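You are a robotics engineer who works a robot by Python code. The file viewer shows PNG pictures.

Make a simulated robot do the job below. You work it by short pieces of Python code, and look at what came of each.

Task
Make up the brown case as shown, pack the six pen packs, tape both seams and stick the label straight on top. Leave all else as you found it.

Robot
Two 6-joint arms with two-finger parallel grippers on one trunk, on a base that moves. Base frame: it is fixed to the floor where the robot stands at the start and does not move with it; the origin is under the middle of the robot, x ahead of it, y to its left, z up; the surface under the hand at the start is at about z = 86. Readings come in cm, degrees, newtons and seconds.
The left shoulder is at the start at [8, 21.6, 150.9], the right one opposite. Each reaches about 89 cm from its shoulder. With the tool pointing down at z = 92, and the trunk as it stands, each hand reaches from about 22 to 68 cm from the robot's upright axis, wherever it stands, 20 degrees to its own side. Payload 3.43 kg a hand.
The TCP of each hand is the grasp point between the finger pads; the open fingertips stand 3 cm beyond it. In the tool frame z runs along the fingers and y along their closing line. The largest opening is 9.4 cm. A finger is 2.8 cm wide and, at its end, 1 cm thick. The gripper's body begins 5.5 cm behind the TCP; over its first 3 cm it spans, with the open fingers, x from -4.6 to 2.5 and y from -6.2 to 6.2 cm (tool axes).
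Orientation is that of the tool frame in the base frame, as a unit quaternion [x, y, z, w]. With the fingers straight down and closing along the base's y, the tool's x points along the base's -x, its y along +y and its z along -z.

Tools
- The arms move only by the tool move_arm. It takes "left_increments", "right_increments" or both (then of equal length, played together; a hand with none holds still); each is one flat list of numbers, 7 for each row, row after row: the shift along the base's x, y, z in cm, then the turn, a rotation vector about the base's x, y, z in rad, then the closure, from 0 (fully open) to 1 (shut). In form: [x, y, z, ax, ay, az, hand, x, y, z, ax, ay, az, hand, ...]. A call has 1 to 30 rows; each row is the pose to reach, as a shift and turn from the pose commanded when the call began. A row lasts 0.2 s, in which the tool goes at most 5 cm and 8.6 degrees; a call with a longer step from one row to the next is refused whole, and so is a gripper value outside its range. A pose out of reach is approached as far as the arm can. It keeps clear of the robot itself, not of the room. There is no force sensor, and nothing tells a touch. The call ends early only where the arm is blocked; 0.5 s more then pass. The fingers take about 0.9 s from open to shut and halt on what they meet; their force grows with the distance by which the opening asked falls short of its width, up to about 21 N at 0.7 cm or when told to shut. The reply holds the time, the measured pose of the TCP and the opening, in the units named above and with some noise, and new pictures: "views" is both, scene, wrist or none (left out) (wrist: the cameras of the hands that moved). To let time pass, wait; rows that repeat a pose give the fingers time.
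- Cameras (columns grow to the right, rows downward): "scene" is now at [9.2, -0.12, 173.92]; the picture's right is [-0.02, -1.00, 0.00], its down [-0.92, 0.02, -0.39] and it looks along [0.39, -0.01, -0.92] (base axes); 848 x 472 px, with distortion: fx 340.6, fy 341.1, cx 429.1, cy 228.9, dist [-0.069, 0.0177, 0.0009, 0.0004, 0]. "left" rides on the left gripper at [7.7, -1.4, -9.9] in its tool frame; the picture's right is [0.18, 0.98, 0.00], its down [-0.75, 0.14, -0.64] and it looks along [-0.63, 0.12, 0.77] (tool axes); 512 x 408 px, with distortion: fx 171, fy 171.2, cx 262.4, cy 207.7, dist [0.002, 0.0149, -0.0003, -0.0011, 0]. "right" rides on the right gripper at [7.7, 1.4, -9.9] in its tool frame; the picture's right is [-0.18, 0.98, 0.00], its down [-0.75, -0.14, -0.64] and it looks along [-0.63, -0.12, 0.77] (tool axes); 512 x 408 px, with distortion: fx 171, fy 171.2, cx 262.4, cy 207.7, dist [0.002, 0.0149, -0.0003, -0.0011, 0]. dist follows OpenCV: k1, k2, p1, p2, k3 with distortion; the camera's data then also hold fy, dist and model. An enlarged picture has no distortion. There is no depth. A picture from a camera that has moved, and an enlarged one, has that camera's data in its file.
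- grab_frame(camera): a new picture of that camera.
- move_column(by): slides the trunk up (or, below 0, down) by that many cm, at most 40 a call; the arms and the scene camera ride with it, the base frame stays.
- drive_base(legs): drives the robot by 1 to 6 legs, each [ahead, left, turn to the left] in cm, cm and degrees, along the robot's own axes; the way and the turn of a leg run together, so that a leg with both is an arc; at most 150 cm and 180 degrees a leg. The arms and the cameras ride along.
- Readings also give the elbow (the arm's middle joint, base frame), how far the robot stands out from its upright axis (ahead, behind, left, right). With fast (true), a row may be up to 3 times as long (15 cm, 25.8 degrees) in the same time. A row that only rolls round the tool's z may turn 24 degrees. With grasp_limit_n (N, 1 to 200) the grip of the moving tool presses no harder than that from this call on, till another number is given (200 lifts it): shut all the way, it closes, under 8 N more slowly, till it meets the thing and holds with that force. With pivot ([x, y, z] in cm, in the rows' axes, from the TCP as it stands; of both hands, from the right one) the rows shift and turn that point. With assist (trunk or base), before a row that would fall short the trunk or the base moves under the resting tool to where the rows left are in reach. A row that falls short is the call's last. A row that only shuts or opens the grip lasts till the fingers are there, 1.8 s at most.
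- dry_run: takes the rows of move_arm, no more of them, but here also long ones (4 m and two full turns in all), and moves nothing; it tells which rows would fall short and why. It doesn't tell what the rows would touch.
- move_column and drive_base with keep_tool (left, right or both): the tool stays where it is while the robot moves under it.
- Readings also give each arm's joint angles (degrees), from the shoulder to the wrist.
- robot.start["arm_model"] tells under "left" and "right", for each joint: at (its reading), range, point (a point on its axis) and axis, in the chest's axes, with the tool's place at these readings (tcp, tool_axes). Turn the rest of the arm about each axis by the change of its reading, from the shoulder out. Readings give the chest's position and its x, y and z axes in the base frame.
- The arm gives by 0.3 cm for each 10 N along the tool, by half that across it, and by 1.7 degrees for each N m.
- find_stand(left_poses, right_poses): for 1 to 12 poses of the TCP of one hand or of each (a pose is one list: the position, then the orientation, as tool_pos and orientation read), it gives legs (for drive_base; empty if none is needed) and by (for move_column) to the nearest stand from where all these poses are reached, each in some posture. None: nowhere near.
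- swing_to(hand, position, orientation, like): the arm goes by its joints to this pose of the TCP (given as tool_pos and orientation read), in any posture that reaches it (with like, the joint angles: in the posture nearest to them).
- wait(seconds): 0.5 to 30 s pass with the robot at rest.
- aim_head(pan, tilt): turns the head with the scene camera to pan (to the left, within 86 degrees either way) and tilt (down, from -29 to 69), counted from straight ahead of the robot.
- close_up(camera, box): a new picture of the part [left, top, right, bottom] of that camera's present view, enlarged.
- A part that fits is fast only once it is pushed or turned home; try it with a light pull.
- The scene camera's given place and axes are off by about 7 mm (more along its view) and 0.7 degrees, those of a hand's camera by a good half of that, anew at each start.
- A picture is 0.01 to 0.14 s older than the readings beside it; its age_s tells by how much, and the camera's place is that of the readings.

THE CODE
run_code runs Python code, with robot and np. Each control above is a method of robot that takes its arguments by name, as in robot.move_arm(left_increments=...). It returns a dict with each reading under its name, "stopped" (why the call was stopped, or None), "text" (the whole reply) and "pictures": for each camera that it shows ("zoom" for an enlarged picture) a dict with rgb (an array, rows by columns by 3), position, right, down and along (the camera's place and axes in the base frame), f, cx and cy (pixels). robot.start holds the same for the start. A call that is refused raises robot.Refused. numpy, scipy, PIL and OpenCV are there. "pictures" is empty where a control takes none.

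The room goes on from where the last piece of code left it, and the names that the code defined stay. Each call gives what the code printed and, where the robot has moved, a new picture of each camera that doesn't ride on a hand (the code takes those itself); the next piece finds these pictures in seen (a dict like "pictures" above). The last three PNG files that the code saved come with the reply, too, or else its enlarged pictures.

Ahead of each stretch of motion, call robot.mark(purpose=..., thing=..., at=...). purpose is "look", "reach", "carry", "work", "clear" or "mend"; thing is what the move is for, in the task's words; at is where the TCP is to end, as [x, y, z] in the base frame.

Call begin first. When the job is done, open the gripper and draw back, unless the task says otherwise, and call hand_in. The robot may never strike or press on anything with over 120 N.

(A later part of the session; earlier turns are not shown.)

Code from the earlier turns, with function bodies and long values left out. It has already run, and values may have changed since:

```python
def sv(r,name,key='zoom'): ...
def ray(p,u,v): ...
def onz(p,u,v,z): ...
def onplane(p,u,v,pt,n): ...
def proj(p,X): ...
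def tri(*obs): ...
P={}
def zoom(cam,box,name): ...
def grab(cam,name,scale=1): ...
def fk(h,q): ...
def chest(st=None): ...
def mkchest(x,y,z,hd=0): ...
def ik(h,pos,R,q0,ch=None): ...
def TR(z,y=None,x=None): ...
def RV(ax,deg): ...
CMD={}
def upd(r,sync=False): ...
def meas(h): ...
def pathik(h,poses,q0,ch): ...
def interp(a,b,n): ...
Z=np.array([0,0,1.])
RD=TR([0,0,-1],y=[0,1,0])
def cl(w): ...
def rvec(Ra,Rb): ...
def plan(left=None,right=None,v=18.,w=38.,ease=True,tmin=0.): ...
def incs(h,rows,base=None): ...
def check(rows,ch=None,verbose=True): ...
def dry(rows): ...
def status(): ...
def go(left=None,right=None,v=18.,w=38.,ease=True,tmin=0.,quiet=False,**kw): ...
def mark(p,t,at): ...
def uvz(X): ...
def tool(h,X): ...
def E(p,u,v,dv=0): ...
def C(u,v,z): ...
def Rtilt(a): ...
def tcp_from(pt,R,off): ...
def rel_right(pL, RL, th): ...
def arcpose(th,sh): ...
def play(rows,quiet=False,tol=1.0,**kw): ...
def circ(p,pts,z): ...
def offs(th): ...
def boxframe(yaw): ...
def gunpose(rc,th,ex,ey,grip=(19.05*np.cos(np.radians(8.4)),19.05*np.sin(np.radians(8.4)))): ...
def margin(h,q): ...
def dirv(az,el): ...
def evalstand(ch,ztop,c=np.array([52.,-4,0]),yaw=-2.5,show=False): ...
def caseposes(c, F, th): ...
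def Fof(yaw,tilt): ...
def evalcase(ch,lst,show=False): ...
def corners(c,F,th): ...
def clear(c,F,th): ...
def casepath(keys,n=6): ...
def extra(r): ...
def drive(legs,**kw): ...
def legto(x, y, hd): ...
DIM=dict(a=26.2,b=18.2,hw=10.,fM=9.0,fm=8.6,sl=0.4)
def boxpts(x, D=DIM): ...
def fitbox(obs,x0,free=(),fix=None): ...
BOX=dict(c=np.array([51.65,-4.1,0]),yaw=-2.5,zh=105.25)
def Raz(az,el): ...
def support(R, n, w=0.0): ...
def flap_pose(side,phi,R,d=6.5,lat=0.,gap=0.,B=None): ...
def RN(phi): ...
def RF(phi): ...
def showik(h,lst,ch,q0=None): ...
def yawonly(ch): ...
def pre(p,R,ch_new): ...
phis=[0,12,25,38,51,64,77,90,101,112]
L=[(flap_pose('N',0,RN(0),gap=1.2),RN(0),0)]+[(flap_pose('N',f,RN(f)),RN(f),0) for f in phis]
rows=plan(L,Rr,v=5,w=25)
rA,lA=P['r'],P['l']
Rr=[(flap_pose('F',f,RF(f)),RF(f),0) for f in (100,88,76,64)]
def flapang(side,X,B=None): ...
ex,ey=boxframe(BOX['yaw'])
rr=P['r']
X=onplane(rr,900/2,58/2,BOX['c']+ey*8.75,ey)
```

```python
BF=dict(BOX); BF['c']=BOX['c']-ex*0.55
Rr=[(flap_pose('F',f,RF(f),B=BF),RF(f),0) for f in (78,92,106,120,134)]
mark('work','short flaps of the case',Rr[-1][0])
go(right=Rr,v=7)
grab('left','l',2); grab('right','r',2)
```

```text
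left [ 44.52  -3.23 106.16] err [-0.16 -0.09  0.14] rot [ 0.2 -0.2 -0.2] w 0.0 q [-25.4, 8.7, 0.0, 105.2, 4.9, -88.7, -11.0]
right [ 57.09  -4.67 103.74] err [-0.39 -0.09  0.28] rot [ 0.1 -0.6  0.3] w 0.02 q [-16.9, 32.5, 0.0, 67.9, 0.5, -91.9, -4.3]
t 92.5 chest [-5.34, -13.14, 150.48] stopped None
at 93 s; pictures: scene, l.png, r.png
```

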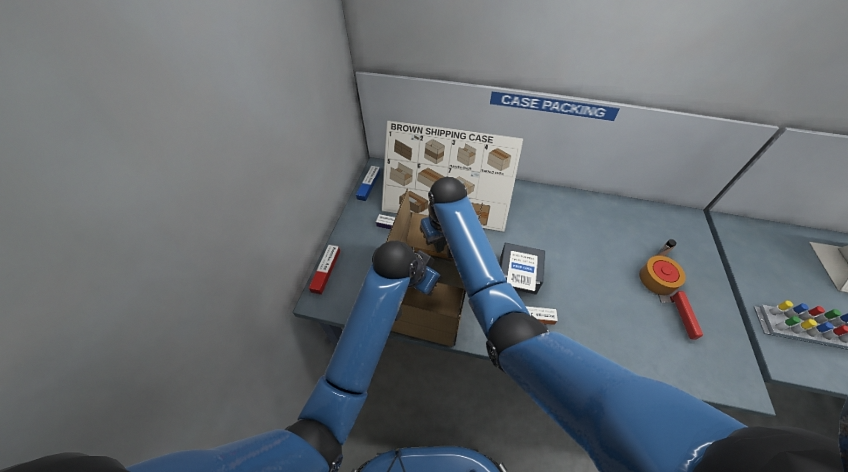

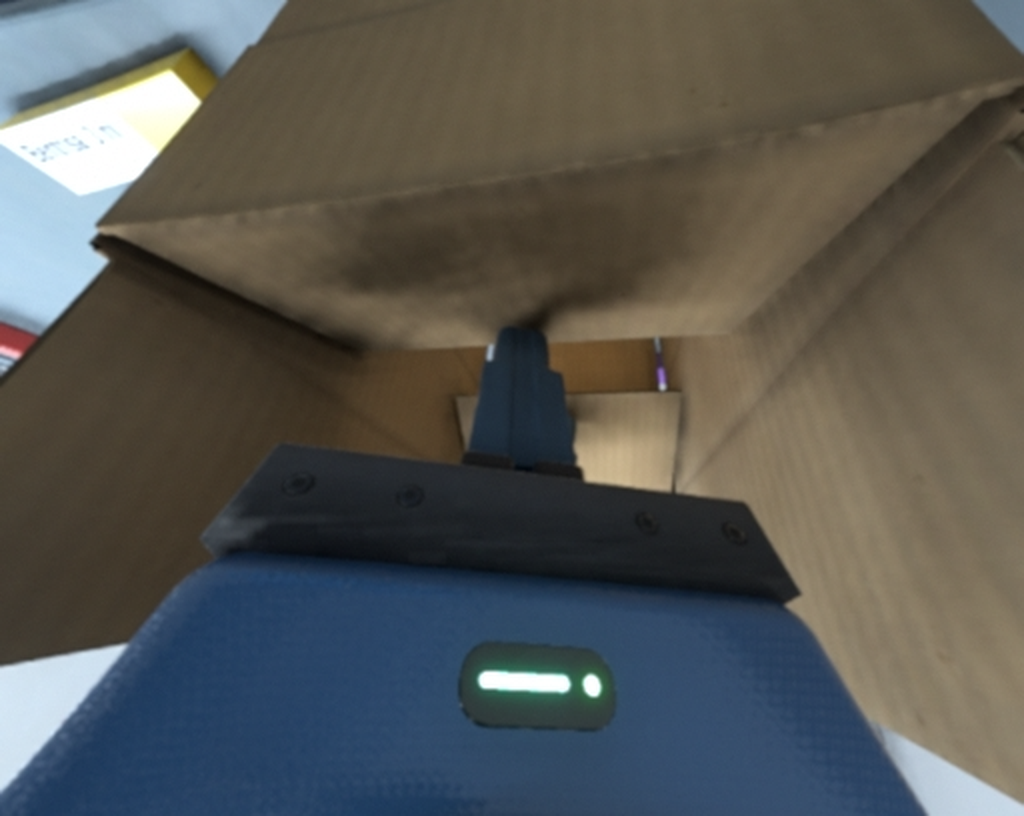

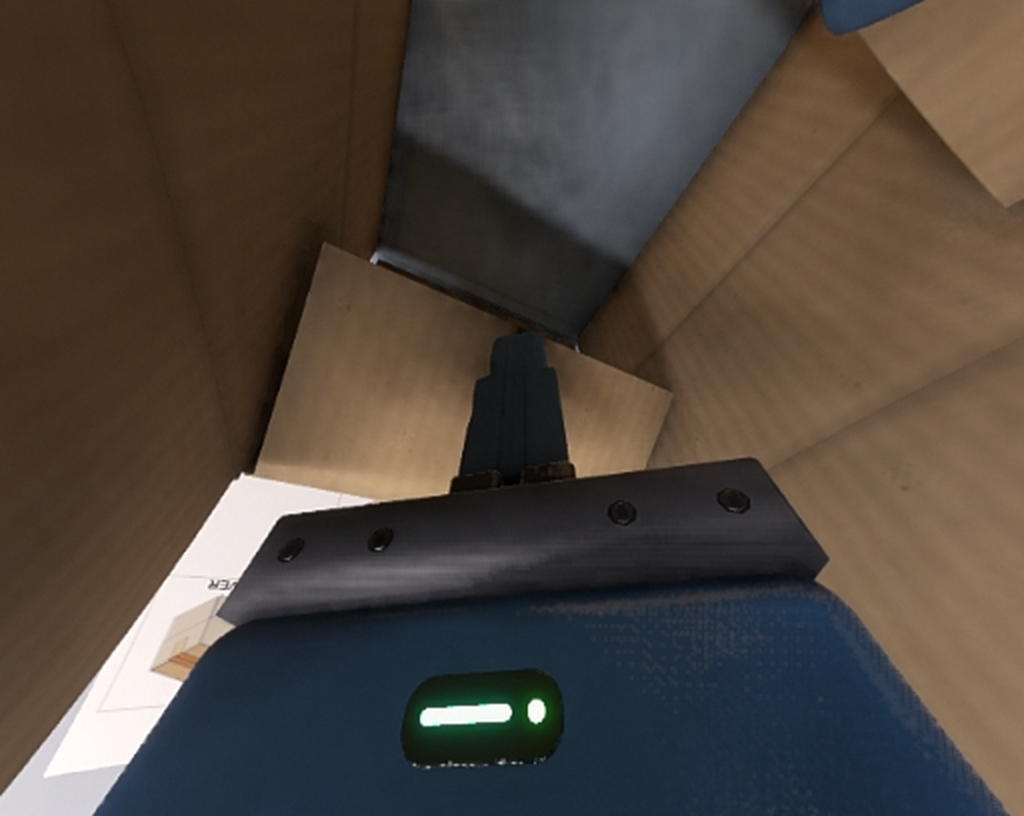

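```python
rr,ll=P['r'],P['l']
for a,b in(((323,242),(456,396)),((672,392),(681,391))):
    X,e=tri((rr,a[0]/2,a[1]/2),(ll,b[0]/2,b[1]/2)); print(X,e,flapang('F',X,BF))
mark('work','short flaps of the case',flap_pose('F',147,RF(147),B=BF))
go(right=[(flap_pose('F',147,RF(147),B=BF),RF(147),0)],v=5,tmin=1.0)
grab('left','l2',2); grab('right','r2',2)
Rr=[(flap_pose('F',f,RF(f),B=BF),RF(f),0) for f in (130,112,94,76)]
go(right=Rr,v=7)
grab('right','r',2)
```

```text
[ 56.29 -12.94  98.89] [0.08, 0.08] (130.2, 9.7)
[57.49  4.45 99.14] [0.12, 0.12] (130.6, 9.23)
left [ 44.53  -3.11 106.14] err [-0.15  0.03  0.12] rot [ 0.2 -0.2 -0.2] w 0.0 q [-25.4, 8.6, 0.0, 105.2, 4.9, -88.6, -11.0]
right [ 58.17  -4.64 102.56] err [-0.36 -0.01  0.13] rot [ 0.1 -0.5  0.2] w 0.02 q [-16.3, 34.2, 0.0, 63.0, 0.6, -88.9, -4.8]
t 93.7 chest [-5.34, -13.13, 150.48] stopped None
left [ 44.55  -3.09 106.13] err [-0.13  0.05  0.11] rot [ 0.3 -0.  -0.2] w 0.0 q [-25.4, 8.6, 0.0, 105.3, 4.9, -88.7, -11.0]
right [ 58.54  -4.6  109.91] err [-0.26 -0.13 -0.07] rot [ 0.1 -0.3  0.2] w 0.02 q [-16.2, 36.5, 0.0, 72.5, 0.6, -100.6, -4.8]
t 95.8 chest [-5.37, -13.12, 150.31] stopped None
at 96 s; pictures: scene, l2.png, r2.png, r.png
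```

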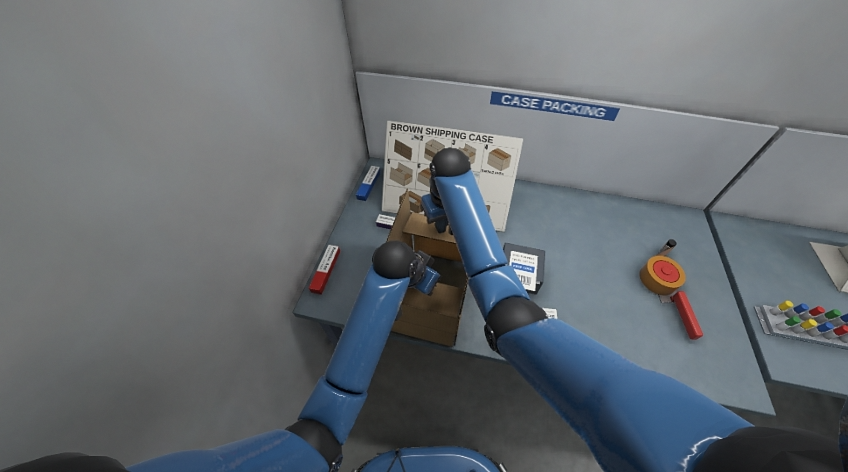

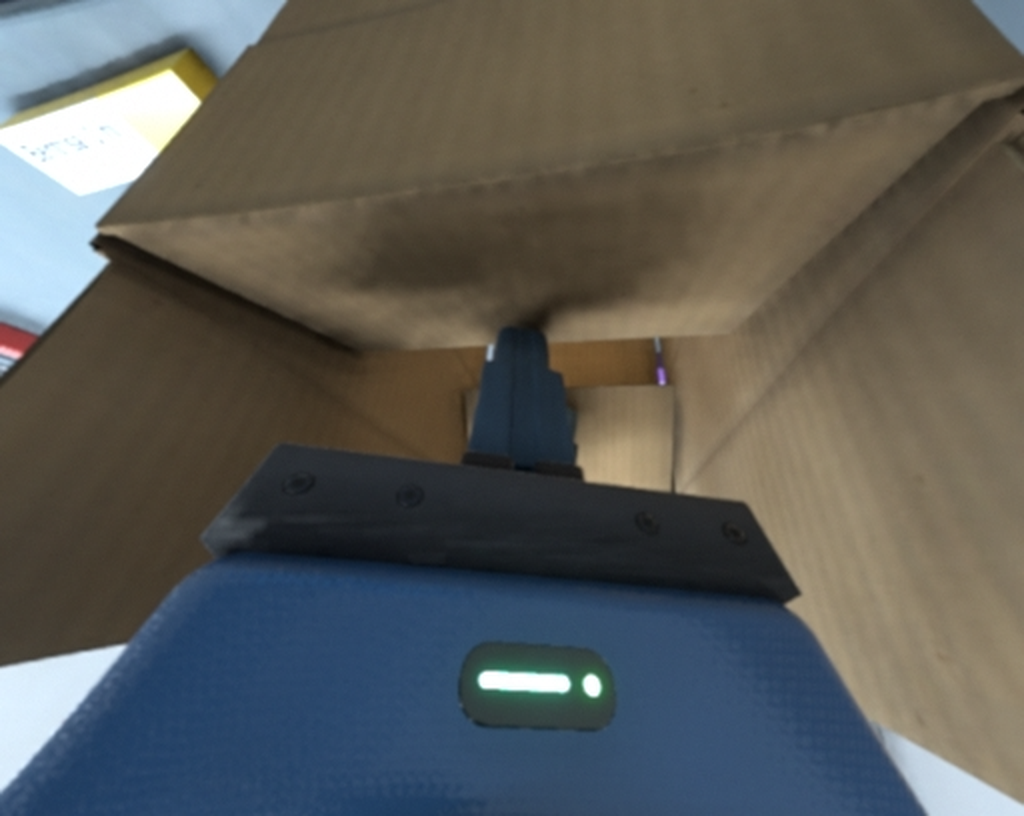

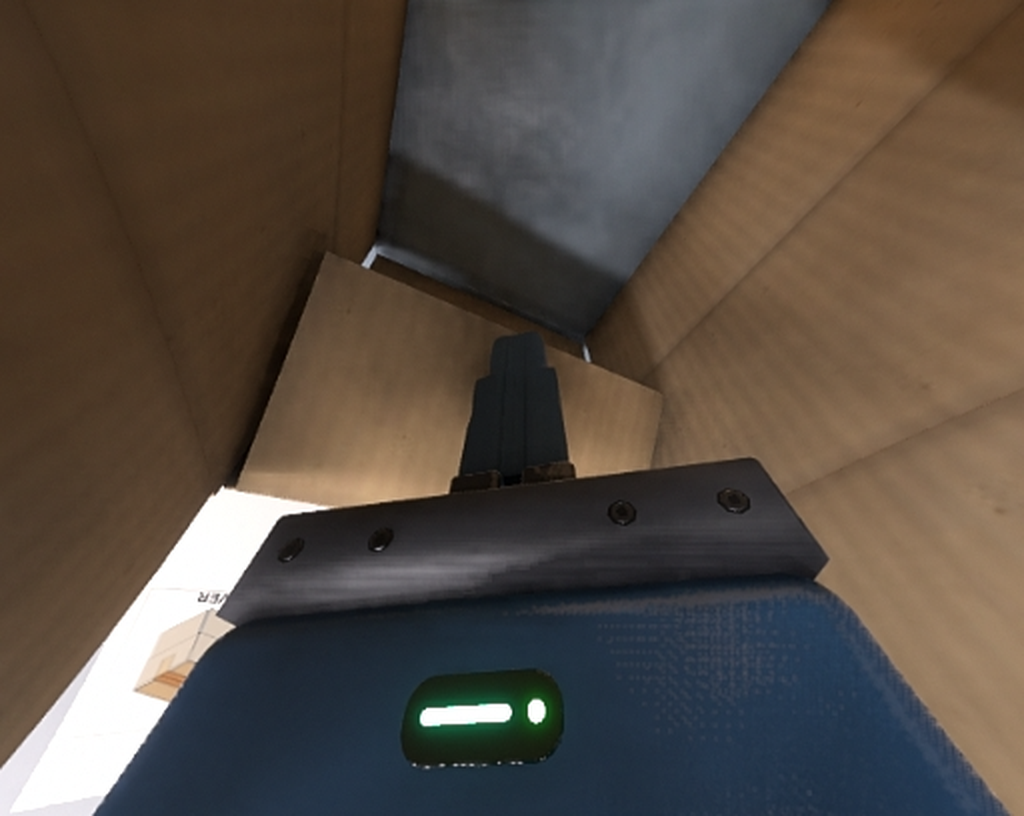

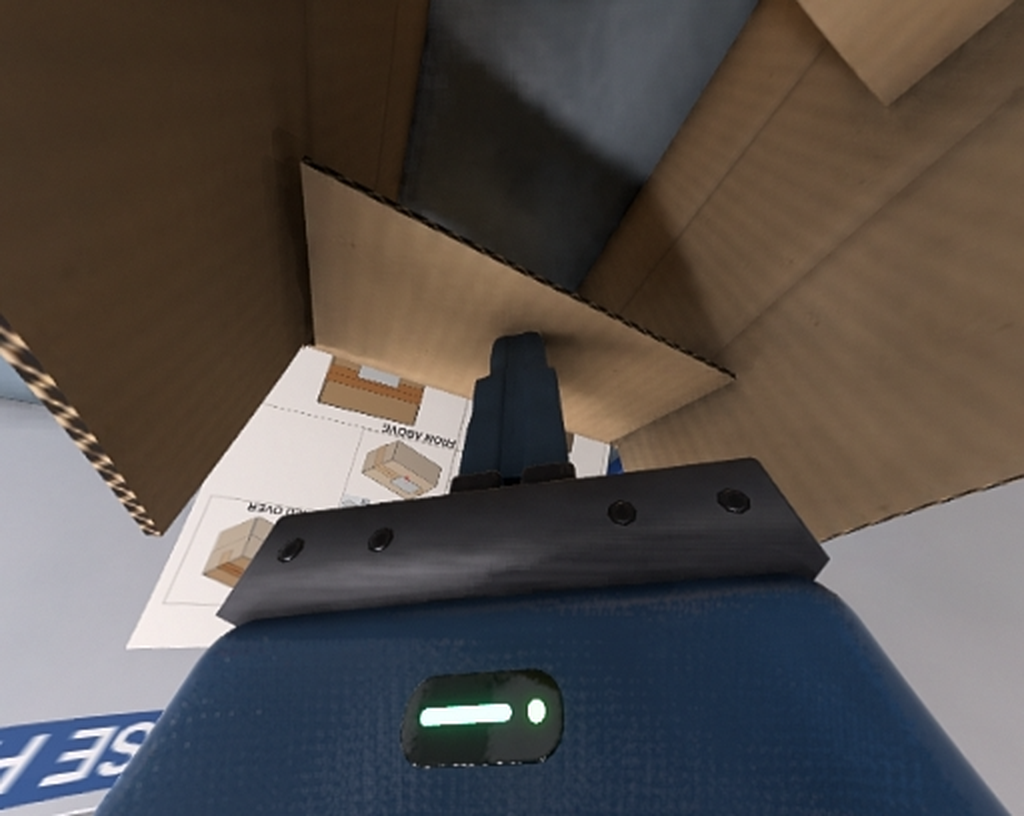

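```python
def fa(p,uv,s,side='F',B=None,half=8.75):
    B=B or BF; ex,ey=boxframe(B['yaw']); al=ey if side in'FN' else ex
    X=onplane(p,uv[0]/2,uv[1]/2,B['c']+al*s*half,al); return X,flapang(side,X,B)
print(fa(P['r2'],(327,251),-1),fa(P['r2'],(664,395),1))
print(fa(P['r'],(302,161),-1),fa(P['r'],(736,379),1))
Rr=[(flap_pose('F',f,RF(f),B=BF),RF(f),0) for f in (60,44)]
mark('clear','short flaps of the case',Rr[-1][0])
go(right=Rr,v=7)
grab('right','r',2); zoom('scene',[340,160,540,320],'sa')
```

```text
(array([ 58.25, -13.13,  96.82]), (146.8, 9.95)) (array([59.08,  4.35, 97.92]), (143.2, 9.03))
(array([ 54.83, -12.97, 106.4 ]), (82.0, 8.96)) (array([ 55.79,   4.5 , 107.62]), (74.1, 9.05))
left [ 44.55  -3.09 106.13] err [-0.13  0.05  0.11] rot [ 0.3 -0.  -0.2] w 0.0 q [-25.4, 8.7, 0.0, 105.2, 4.9, -88.7, -11.0]
right [ 60.81  -4.68 112.79] err [-0.11 -0.02 -0.14] rot [ 0.1 -0.3  0.2] w 0.02 q [-15.0, 41.0, 0.0, 69.4, 0.8, -102.2, -5.9]
t 97.3 chest [-5.37, -13.12, 150.31] stopped None
at 97 s; pictures: scene, r.png, sa.png
```

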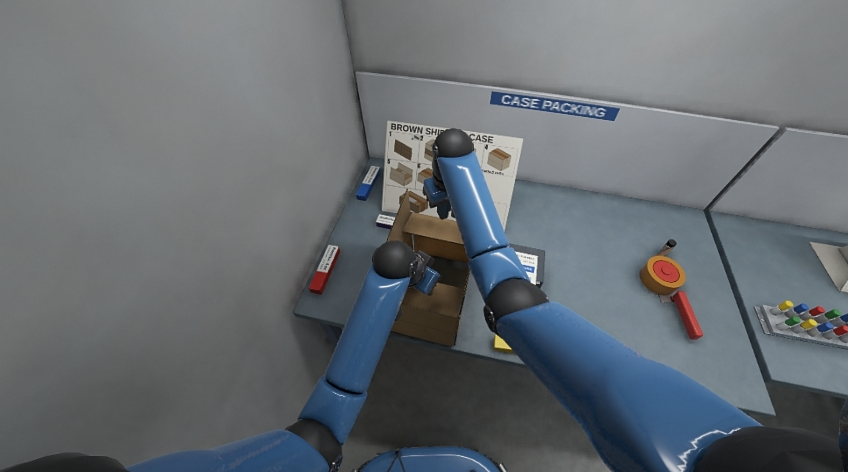

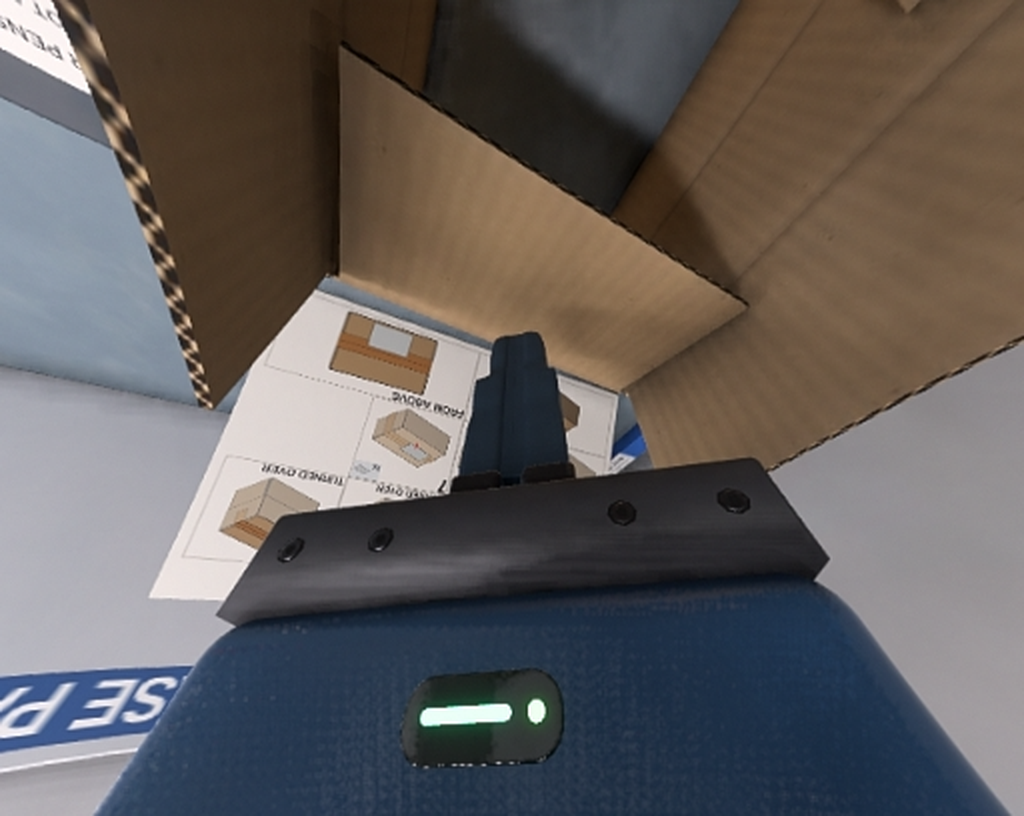

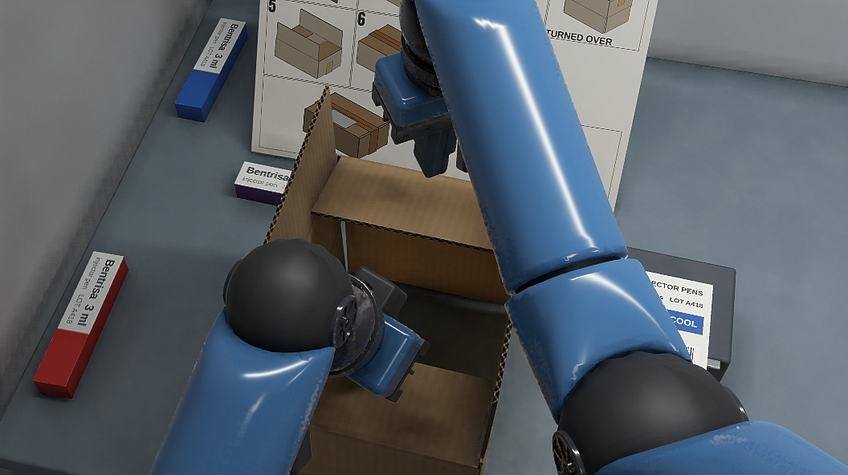

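```python
rr,sa=P['r'],P['sa']
print(fa(rr,(341,45),-1),fa(rr,(749,306),1))
X,e=tri((rr,749/2,306/2),(sa,313,210)); print(X,e,flapang('F',X,BF))
X,e=tri((rr,625/2,391/2),(sa,339,156)); print('hinge L',X,e)
print('hinge R',fa(rr,(339,275),-1))
print('major tips',tri((rr,210/2,407/2),(P['r2'],0,0))[1],onz(rr,210/2,407/2,114.35),onz(rr,62/2,5/2,114.35),onz(sa,328,87,114.35),onz(sa,266,240,114.35),onz(sa,495,420,114.35))
```

```text
(array([ 54.62, -12.96, 106.43]), (82.0, 9.17)) (array([ 55.86,   4.5 , 107.72]), (73.4, 9.01))
[ 55.91   4.59 107.68] [0.05, 0.05] (73.6, 8.95)
hinge L [ 64.2    4.18 105.4 ] [0.03, 0.03]
hinge R (array([ 62.68, -13.33, 105.47]), (72.6, 1.06))
major tips [3.33, 3.33] [ 62.72 -14.07 114.35] [ 54.56 -13.74 114.35] [ 64.15   4.75 114.35] [ 47.58   5.92 114.35] [ 35.91 -12.69 114.35]
at 97 s; pictures: none, as the robot has not moved
```

```python
L=[(flap_pose('N',f,RN(f)),RN(f),0) for f in (95,80,65,52)]
mark('work','short flaps of the case',L[-1][0])
go(left=L,v=7)
grab('left','l',2); zoom('scene',[340,160,540,340],'sa')
```

```text
left [ 41.27  -3.71 111.48] err [-0.09 -0.12 -0.12] rot [ 0.3 -0.   0.1] w 0.0 q [-26.6, 2.4, 0.0, 120.5, 5.6, -89.2, -8.8]
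right [ 60.84  -4.66 112.76] err [-0.08  0.   -0.17] rot [ 0.1 -0.3  0.2] w 0.02 q [-15.0, 41.0, 0.0, 69.4, 0.8, -102.2, -5.8]
t 99.9 chest [-5.34, -13.1, 150.31] stopped None
at 100 s; pictures: scene, l.png, sa.png
```

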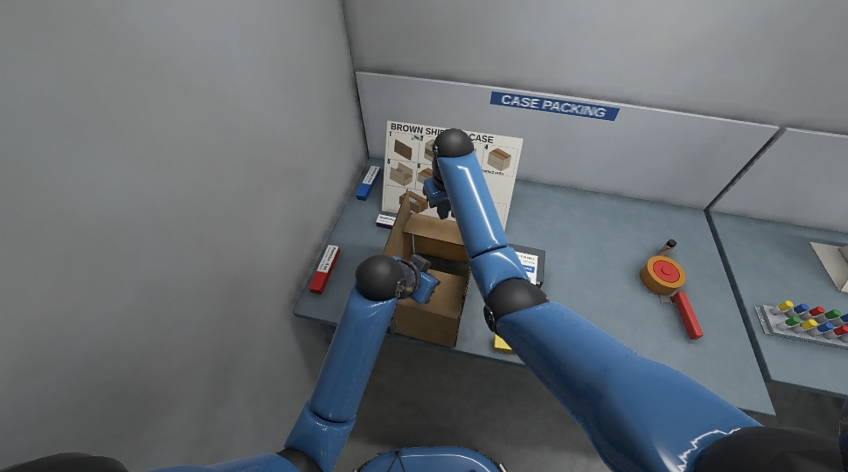

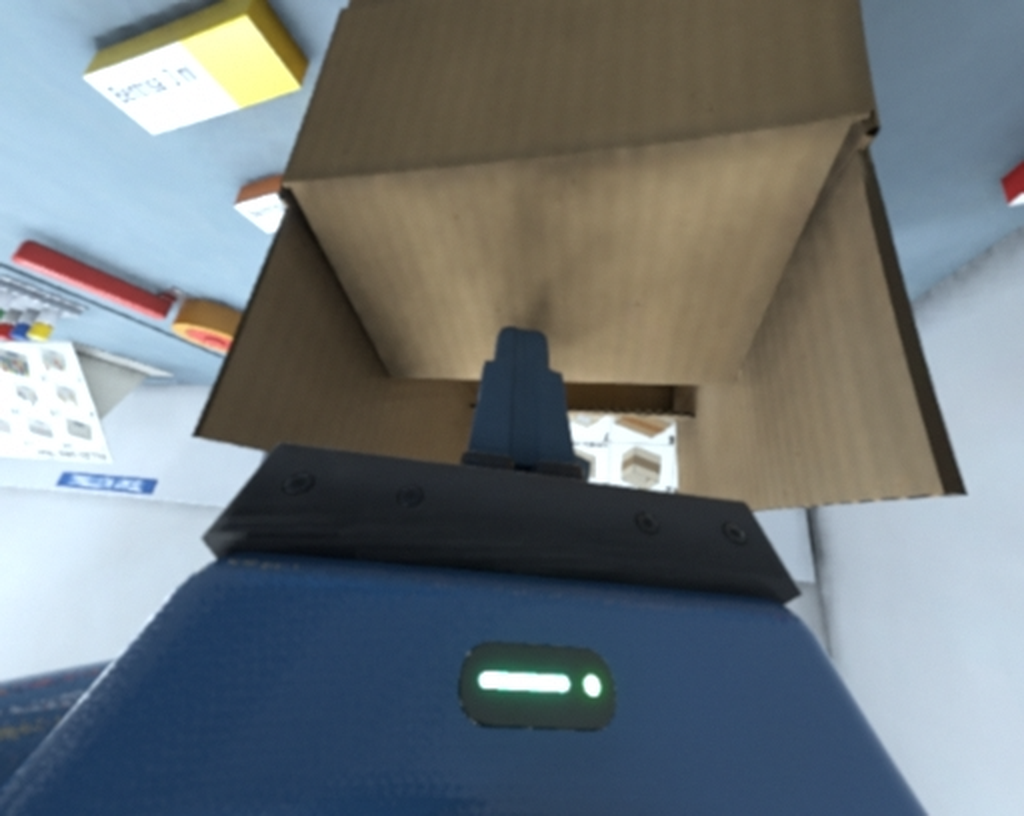

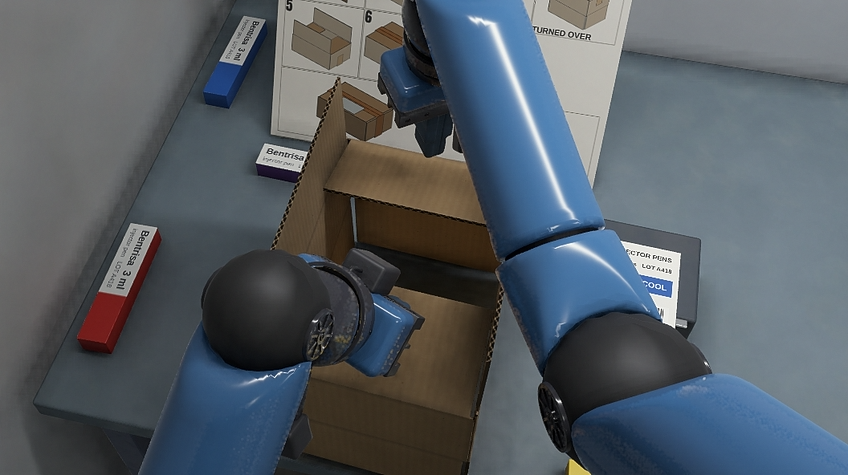

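```python
ll,sa=P['l'],P['sa']
X,e=tri((ll,388/2,377/2),(sa,494,308)); print('tip R',X,e)
X2,e=tri((ll,290/2,184/2),(sa,471,419)); print('hinge R',X2,e, 'angle',np.degrees(np.arctan2(np.hypot(*(X-X2)[:2]),(X-X2)[2])),np.linalg.norm(X-X2))
print(fa(ll,(737,378),1,'N',BOX),fa(ll,(866,117),1,'N',BOX))
X,e=tri((ll,196/2,434/2),(sa,488,362)); print('R major near tip',X,e)
print('L major near tip',onz(ll,964/2,493/2,114.35), onz(sa,339,79,114.35),onz(sa,273,249,114.35))
X,e=tri((ll,693/2,417/2),(sa,325,189)); print('far tip L',X,e,flapang('F',X,BF))
```

```text
tip R [ 44.63 -12.85 108.8 ] [0.18, 0.18]
hinge R [ 36.43 -12.08 104.55] [0.02, 0.02] angle 62.70295041709812 9.275408910613336
(array([ 46.69,   4.92, 108.2 ]), (69.0, 8.51)) (array([ 37.58,   5.33, 105.39]), (-78.4, 1.2))
R major near tip [ 36.89 -12.7  114.03] [0.09, 0.09]
L major near tip [ 37.06   5.1  114.35] [ 63.92   4.68 114.35] [ 43.89   5.88 114.35]
far tip L [ 55.94   4.61 107.3 ] [0.07, 0.07] (75.9, 8.82)
at 100 s; pictures: none, as the robot has not moved
```

```python
BOX.update(c=np.array([50.6,-3.95,0]),yaw=-3.2,zh=105.15)
BM=dict(BOX); BM['zh']=105.5
ex,ey=boxframe(BOX['yaw'])
def BP(a,b,z,B=None):
    B=B or BOX; ex,ey=boxframe(B['yaw']); return B['c']+ex*a+ey*b+Z*z
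RM=TR(-Z+ey*0.06,x=-ey)
def RLm(phi): return Raz(-55,50)
for h in CMD: CMD[h]=(meas(h)[0],CMD[h][1])
L=[(np.array([38.5,-1.5,117.5]),Raz(-33,54),0),(np.array([41,8.5,119.]),Raz(-48,50),0),(flap_pose('L',0,RLm(0),d=7,lat=-3,gap=1.8,B=BM),RLm(0),0),None,None]
Rr=[(np.array([58.5,-6,114.5]),RV(Z,50)@RD@RV([0,1,0],6),4.0),(BP(1.5,-3.3,114.),RM,9.4),(BP(-1.0,-3.3,112.3),RM,9.4),(BP(-0.1,-3.3,110.4),RM,9.4,0.5),(BP(0,-3.3,107.6),RM,9.4,0.6)]
rows=plan(L,Rr,v=12,w=32); check(rows); dry(rows)
L2=[(flap_pose('L',f,RLm(f),d=7,lat=-3,B=BM),RLm(f),0) for f in (0,12,24,36,48,58)]
print(showik('left',[(p,R) for p,R,_ in L2],chest()))
```

```text
left rows 21 err 0.0 maxstep 6.0 
  min [ -26.    2.    0.  103.    6. -108.  -56.] max [  3.  17.   0. 132.  38. -90.  -9.] end [   3.   17.    0.  103.   38. -101.  -56.]
right rows 21 err 2.01 maxstep 5.7 
  min [ -17.   25.    0.   64.   -2. -115.  -57.] max [ -15.   45.    0.   93.    3. -103.   -7.] end [ -17.   25.    0.   87.    3. -111.  -57.]
right hand would fall short: row 6, 7, 8, 9, 10, 11, 12, 13, 14, 15, 16 (row 6: joint 5 at its end (1 is at the shoulder); short by 1.2 cm and 6.0 degrees; another posture of the arm reaches the last pose; with assist the robot looks for a place from which the rows are in reach)
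14.6
at 100 s; pictures: scene
```

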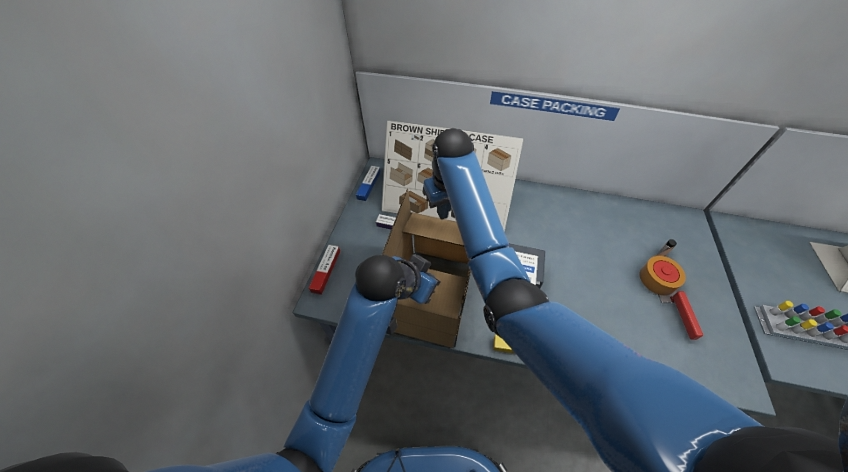

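```python
def RMt(t): return RV(ey,-t)@RM
def tipat(p,R): return np.array(p)-R[:,2]*2.95
Rr=[(np.array([58.5,-6,114.5]),RV(Z,50)@RD@RV([0,1,0],-9),4.0)]+[(tipat(BP(a,-3.3,z),RMt(t)),RMt(t),9.4,tm) for a,z,t,tm in((1.5,111,9,0),(-1.0,109.8,8.5,0),(-0.1,107.3,5,.5),(0,104.7,1.5,.6))]
rows=plan(L,Rr,v=12,w=32); check(rows); print(Rr[0][1][:,2]); r=dry(rows)
if 'every row' in r['text']:
    mark('work','short flaps of the case',Rr[-1][0])
    play(rows)
    grab('left','l',2); grab('right','r',2); zoom('scene',[340,160,540,340],'sa')
```

```text
left rows 20 err 0.0 maxstep 6.1 
  min [ -26.    2.    0.  103.    7. -108.  -56.] max [  3.  17.   0. 132.  38. -90. -10.] end [   3.   17.    0.  103.   38. -101.  -56.]
right rows 20 err 0.0 maxstep 6.0 
  min [ -20.   23.    0.   70.   -2. -115.  -58.] max [ -14.   41.    0.  101.    4. -103.   -7.] end [ -17.   24.    0.   89.    2. -110.  -57.]
[ 0.1   0.12 -0.99]
every row is in reach
left [ 47.28  10.03 114.04] err [-0.12 -0.1   0.22] rot [ 0.4 -0.5  0.3] w 0.0 q [2.8, 16.6, 0.0, 104.0, 37.6, -101.1, -56.0]
right [ 50.01  -7.55 107.89] err [-0.32 -0.13  0.25] rot [ 0.2 -0.5  0.1] w 9.34 q [-17.3, 24.0, 0.0, 89.9, 2.1, -110.3, -56.8]
t 104.2 chest [-5.36, -13.1, 150.31] stopped None
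at 104 s; pictures: scene, l.png, r.png, sa.png
```

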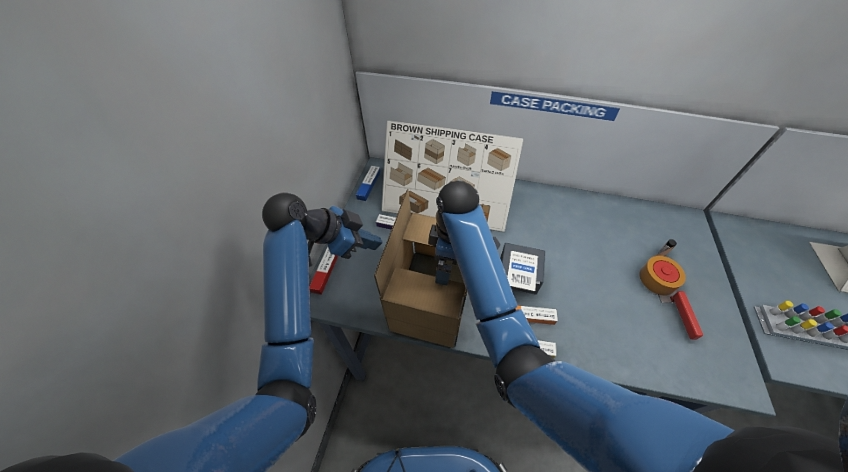

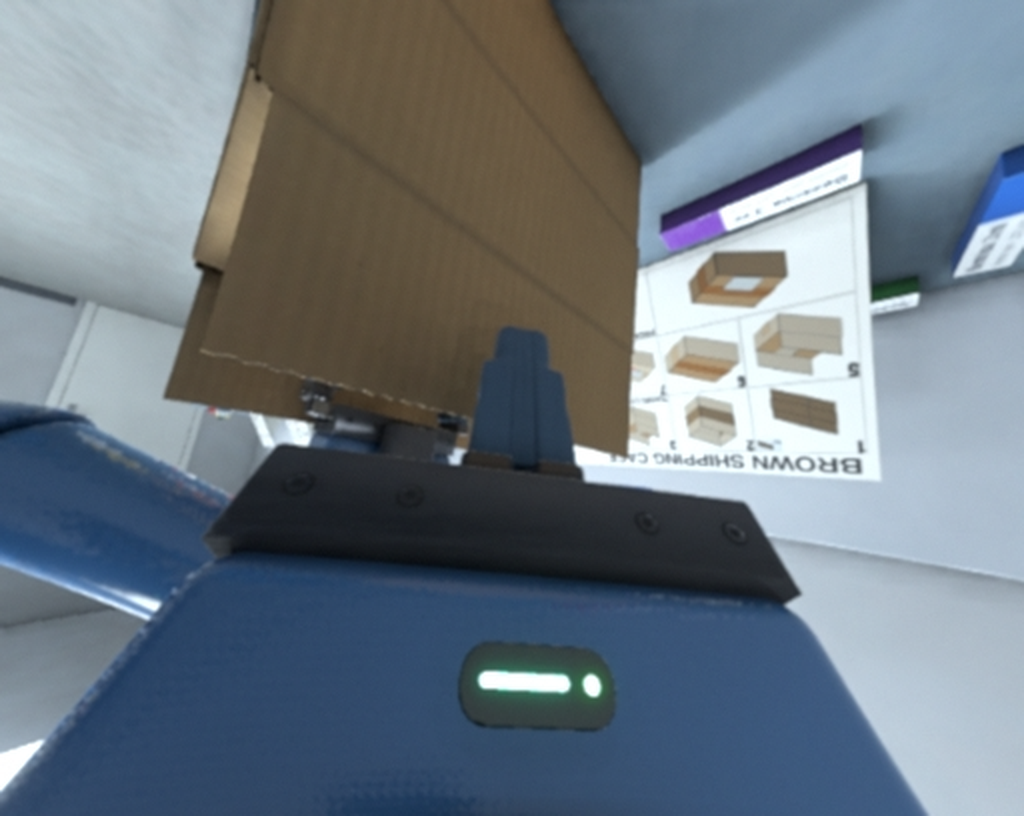

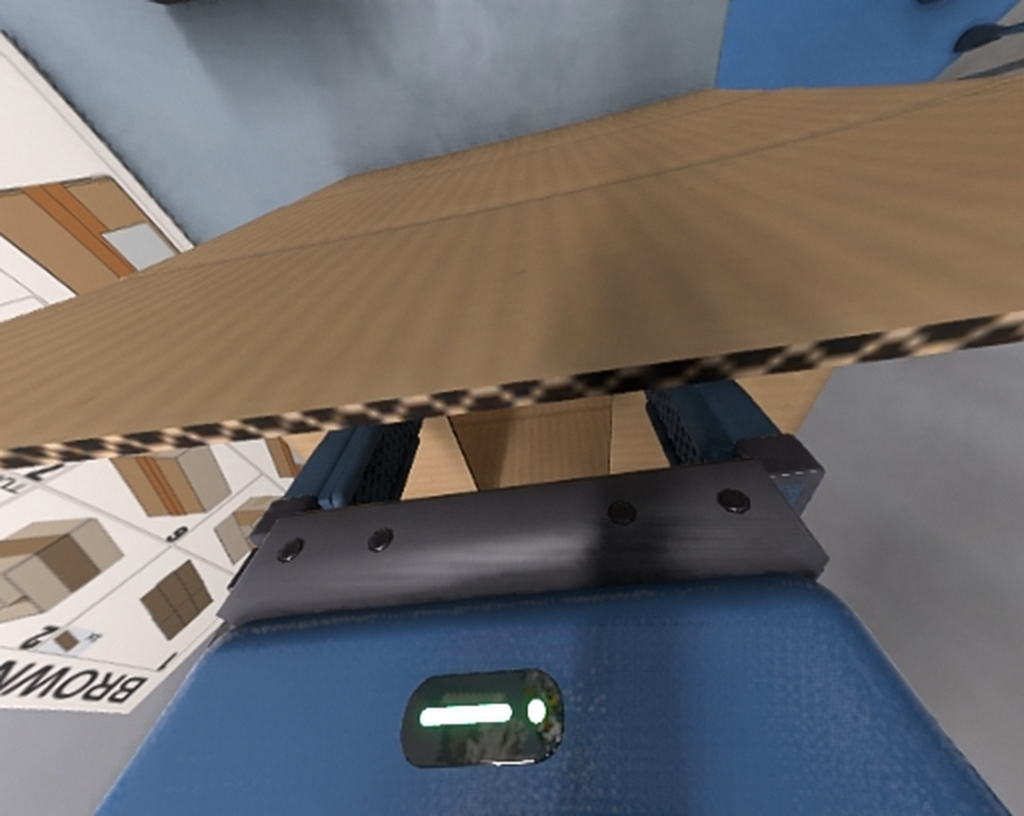

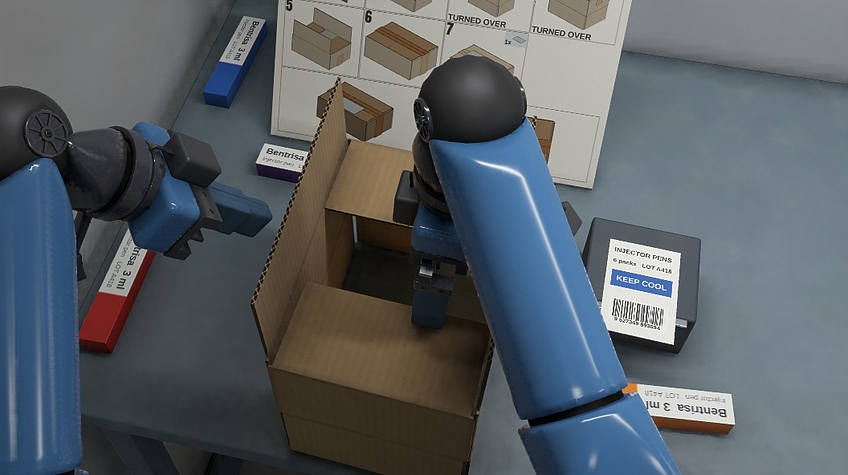

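```python
mark('work','long flaps of the case',L2[-1][0])
rows=plan(left=L2,v=5); r=dry(rows)
play(rows)
grab('left','l',2); zoom('scene',[340,160,540,360],'sa')
```

```text
every row is in reach
left [ 47.66   1.06 112.93] err [-0.19  0.2   0.62] rot [ 0.2 -0.7  0.2] w 0.0 q [-9.3, 14.5, 0.0, 104.7, 32.7, -93.7, -48.1]
right [ 49.99  -7.56 107.88] err [-0.34 -0.14  0.24] rot [ 0.5 -0.2  0.3] w 9.34 q [-17.1, 24.0, 0.0, 89.7, 2.5, -110.2, -57.0]
t 106.9 chest [-5.51, -13.11, 150.38] stopped None
at 107 s; pictures: scene, l.png, sa.png
```

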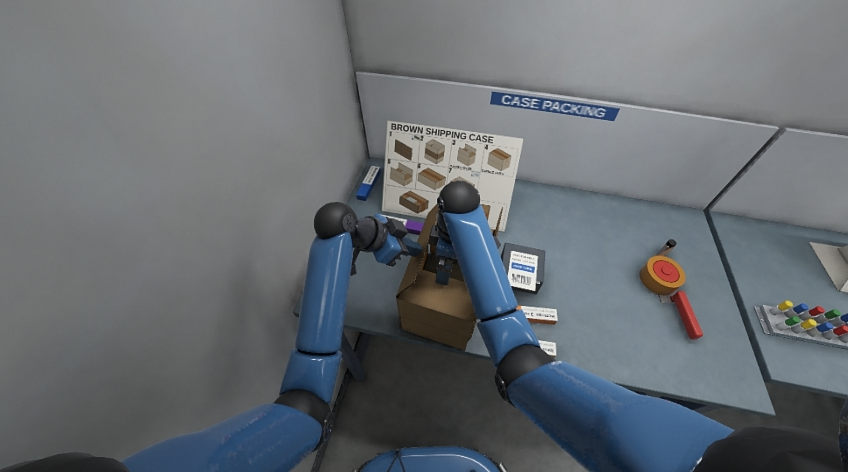

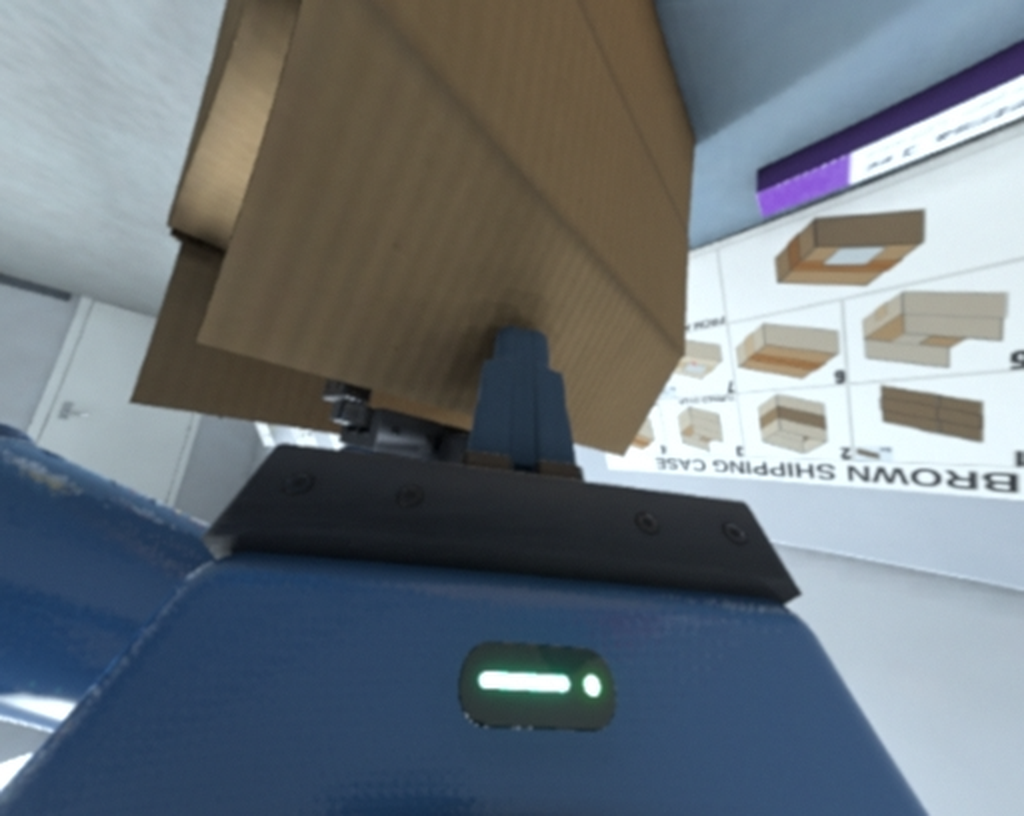

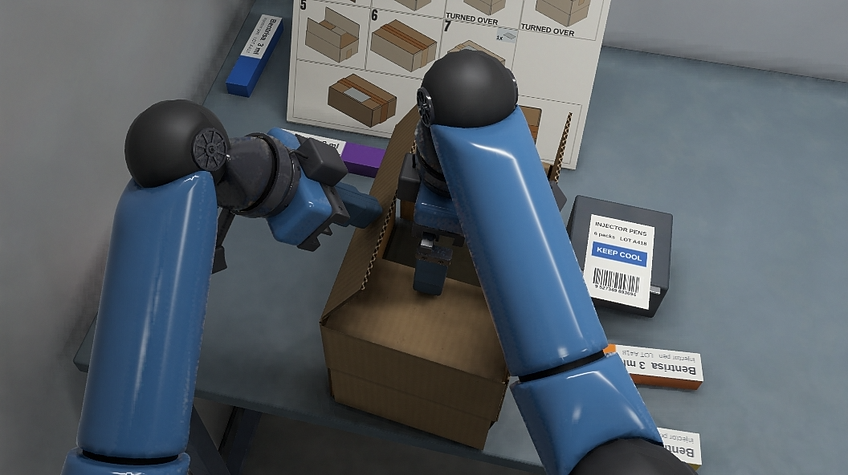

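```python
sa,ll=P['sa'],P['l']; rr=grab('right','r',2)
print('NR hinge',tri((sa,503,384),(ll,172/2,229/2)))
print('L major near tip',tri((sa,360,289),(ll,199/2,342/2)))
print('L major far tip',tri((sa,417,102),(ll,625/2,455/2)))
for n,uv,z in(('NLtw',(321,323),105.4),('NRtw',(504,384),105.3),('NLbw',(328,368),95.2),('NRbw',(492,425),95.2),('NLbm',(333,400),86.45),('NRbm',(484,450),86.45),('FRtM',(569,113),114.35)): print(n,onz(sa,*uv,z))
print(onz(ll,684/2,350/2,105.4),onz(ll,695/2,141/2,86.05),onz(ll,690/2,223/2,95.2))
zoom('scene',[385,250,495,360],'sb')
```

```text
NR hinge (array([ 36.27, -15.53, 104.59]), [0.1, 0.1])
L major near tip (array([ 38.96,  -1.73, 113.11]), [0.02, 0.02])
L major far tip (array([ 61.74,  -3.13, 113.26]), [0.02, 0.02])
NLtw [ 38.87   2.36 105.4 ]
NRtw [ 35.86 -15.54 105.3 ]
NLbw [38.79  2.37 95.2 ]
NRbw [ 35.72 -15.4   95.2 ]
NLbm [38.75  2.38 86.45]
NRbm [ 36.1  -15.29  86.45]
FRtM [ 61.94 -18.79 114.35]
[ 63.25   0.29 105.4 ] [64.88 -0.02 86.05] [63.17  0.5  95.2 ]
at 107 s; pictures: r.png, sb.png
```

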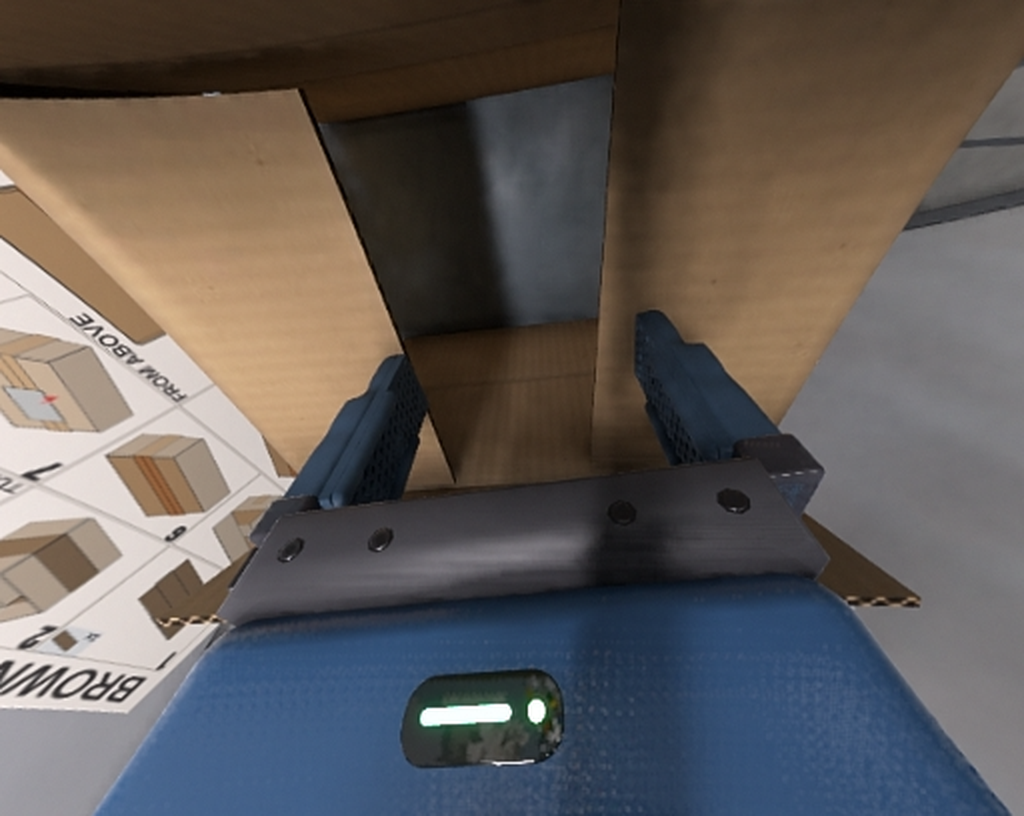

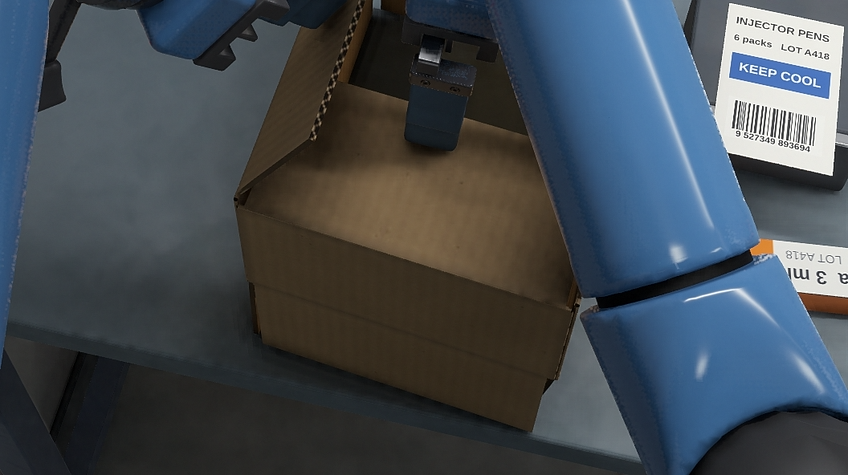

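```python
BOX.update(c=np.array([50.45,-8.15,0]),yaw=-6.8); BM=dict(BOX); BM['zh']=105.5
ex,ey=boxframe(BOX['yaw'])
def RRm(phi): return Raz(60,50)
print(flap_pose('L',29.5,RLm(0),d=5.3,lat=-3,B=BM),CMD['left'][0],meas('left')[0])
pr=CMD['right'][0]
L=[(flap_pose('L',31,RLm(0),d=5.2,lat=-3,B=BM),RLm(0),0,0.5)]+[(flap_pose('L',f,RLm(f),d=5.2,lat=-3,B=BM),RLm(f),0) for f in (40,51,62)]+[None,None]
Rr=[(pr+[-0.1,-1.5,1.2],RMt(4),9.0,0.5),(pr+[-0.3,-3.2,4.5],RMt(11),7.0,0.6),(pr+[-1,-4.5,10.5],Raz(75,66),4.0),(np.array([46.5,-17.5,119.5]),Raz(65,56),1.0),(flap_pose('R',0,RRm(0),d=10,lat=-3,gap=2.2,B=BM),RRm(0),0),(flap_pose('R',0,RRm(0),d=6.8,lat=-3,gap=1.5,B=BM),RRm(0),0)]
rows=plan(L,Rr,v=10,w=30); check(rows); r=dry(rows)
```

```text
[ 47.5    1.54 111.76] [ 47.85   0.86 112.31] [ 47.66   1.06 112.93]
left rows 20 err 0.0 maxstep 1.3 
  min [-13.  14.   0. 102.  31. -93. -49.] max [ -9.  15.   0. 103.  33. -90. -47.] end [-13.  14.   0. 102.  31. -90. -47.]
right rows 20 err 1.06 maxstep 6.1 
  min [ -17.    0.    0.   89.   -3. -115.  -60.] max [  13.   24.    0.  128.   36. -100.  -39.] end [  13.    0.    0.  124.   35. -100.  -47.]
right hand would fall short: row 9, 10, 11, 12 (row 9: joint 5 at its end (1 is at the shoulder); short by 0.9 cm and 3.0 degrees; another posture of the arm reaches the last pose; with assist the robot looks for a place from which the rows are in reach)
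at 107 s; pictures: scene
```

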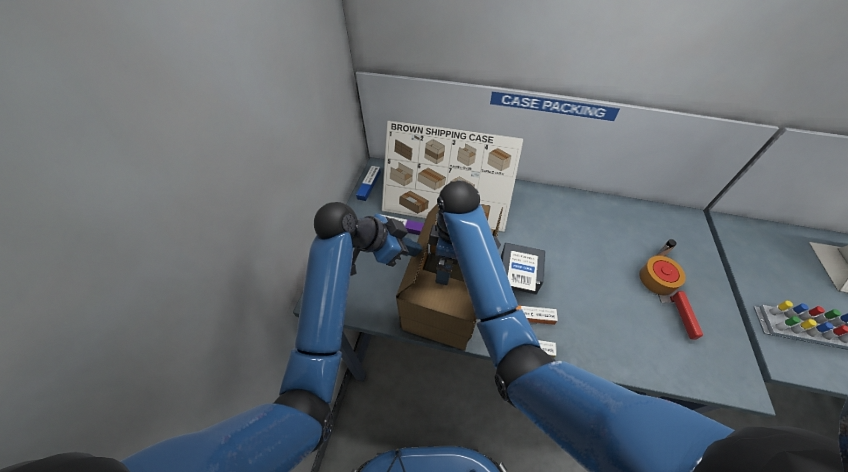

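```python
L=[(None,None,0,0.4)]+[(flap_pose('L',f,RLm(f),d=6.3,lat=-2.7,B=BM),RLm(f),0) for f in (40,51,62)]+[None,None]
Rr=[(pr+[-0.1,-1.5,1.2],RMt(4),9.0,0.5),(pr+[-0.3,-3.0,4.5],RMt(13),7.0,0.6),(pr+[-0.5,-4.0,10.5],Raz(52,60),4.0),(np.array([46.5,-17.5,119.5]),Raz(56,53),1.0),(flap_pose('R',0,RRm(0),d=10,lat=-2.7,gap=2.2,B=BM),RRm(0),0),(flap_pose('R',0,RRm(0),d=6.8,lat=-2.7,gap=1.5,B=BM),RRm(0),0)]
rows=plan(L,Rr,v=10,w=30); check(rows); r=dry(rows)
if 'every row' in r['text']:
    mark('work','long flaps of the case',Rr[-1][0])
    play(rows)
    grab('left','l',2); grab('right','r',2); zoom('scene',[340,160,560,370],'sa')
```

```text
left rows 23 err 0.0 maxstep 1.3 
  min [-14.  15.   0. 102.  31. -93. -48.] max [ -9.  15.   0. 104.  33. -90. -45.] end [-14.  15.   0. 102.  31. -90. -45.]
right rows 23 err 0.0 maxstep 5.0 
  min [ -17.    1.    0.   89.   -4. -112.  -60.] max [  13.   24.    0.  129.   35. -100.  -24.] end [  13.    1.    0.  124.   35. -100.  -47.]
every row is in reach
STOPPED None ['left', 'right']
left [ 47.8   -2.22 112.73] err [-0.49  0.68  1.13] rot [ 0.1 -1.3  0.4] w 0.0 q [-13.9, 14.6, 0.0, 103.5, 30.6, -90.2, -45.2]
right [ 45.38 -21.49 114.97] err [-0.43 -0.05  1.35] rot [-0.2 -1.5 -0.1] w 0.0 q [13.0, 0.9, 0.0, 125.9, 34.9, -101.1, -46.4]
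t 112.0 chest [-6.01, -12.79, 150.55] stopped None
Traceback (most recent call last):
  File "code64", line 7, in <module>
    play(rows)
    ~~~~^^^^^^
  File "code29", line 16, in play
    raise RuntimeError('stopped')
RuntimeError: stopped
at 112 s; pictures: scene
```

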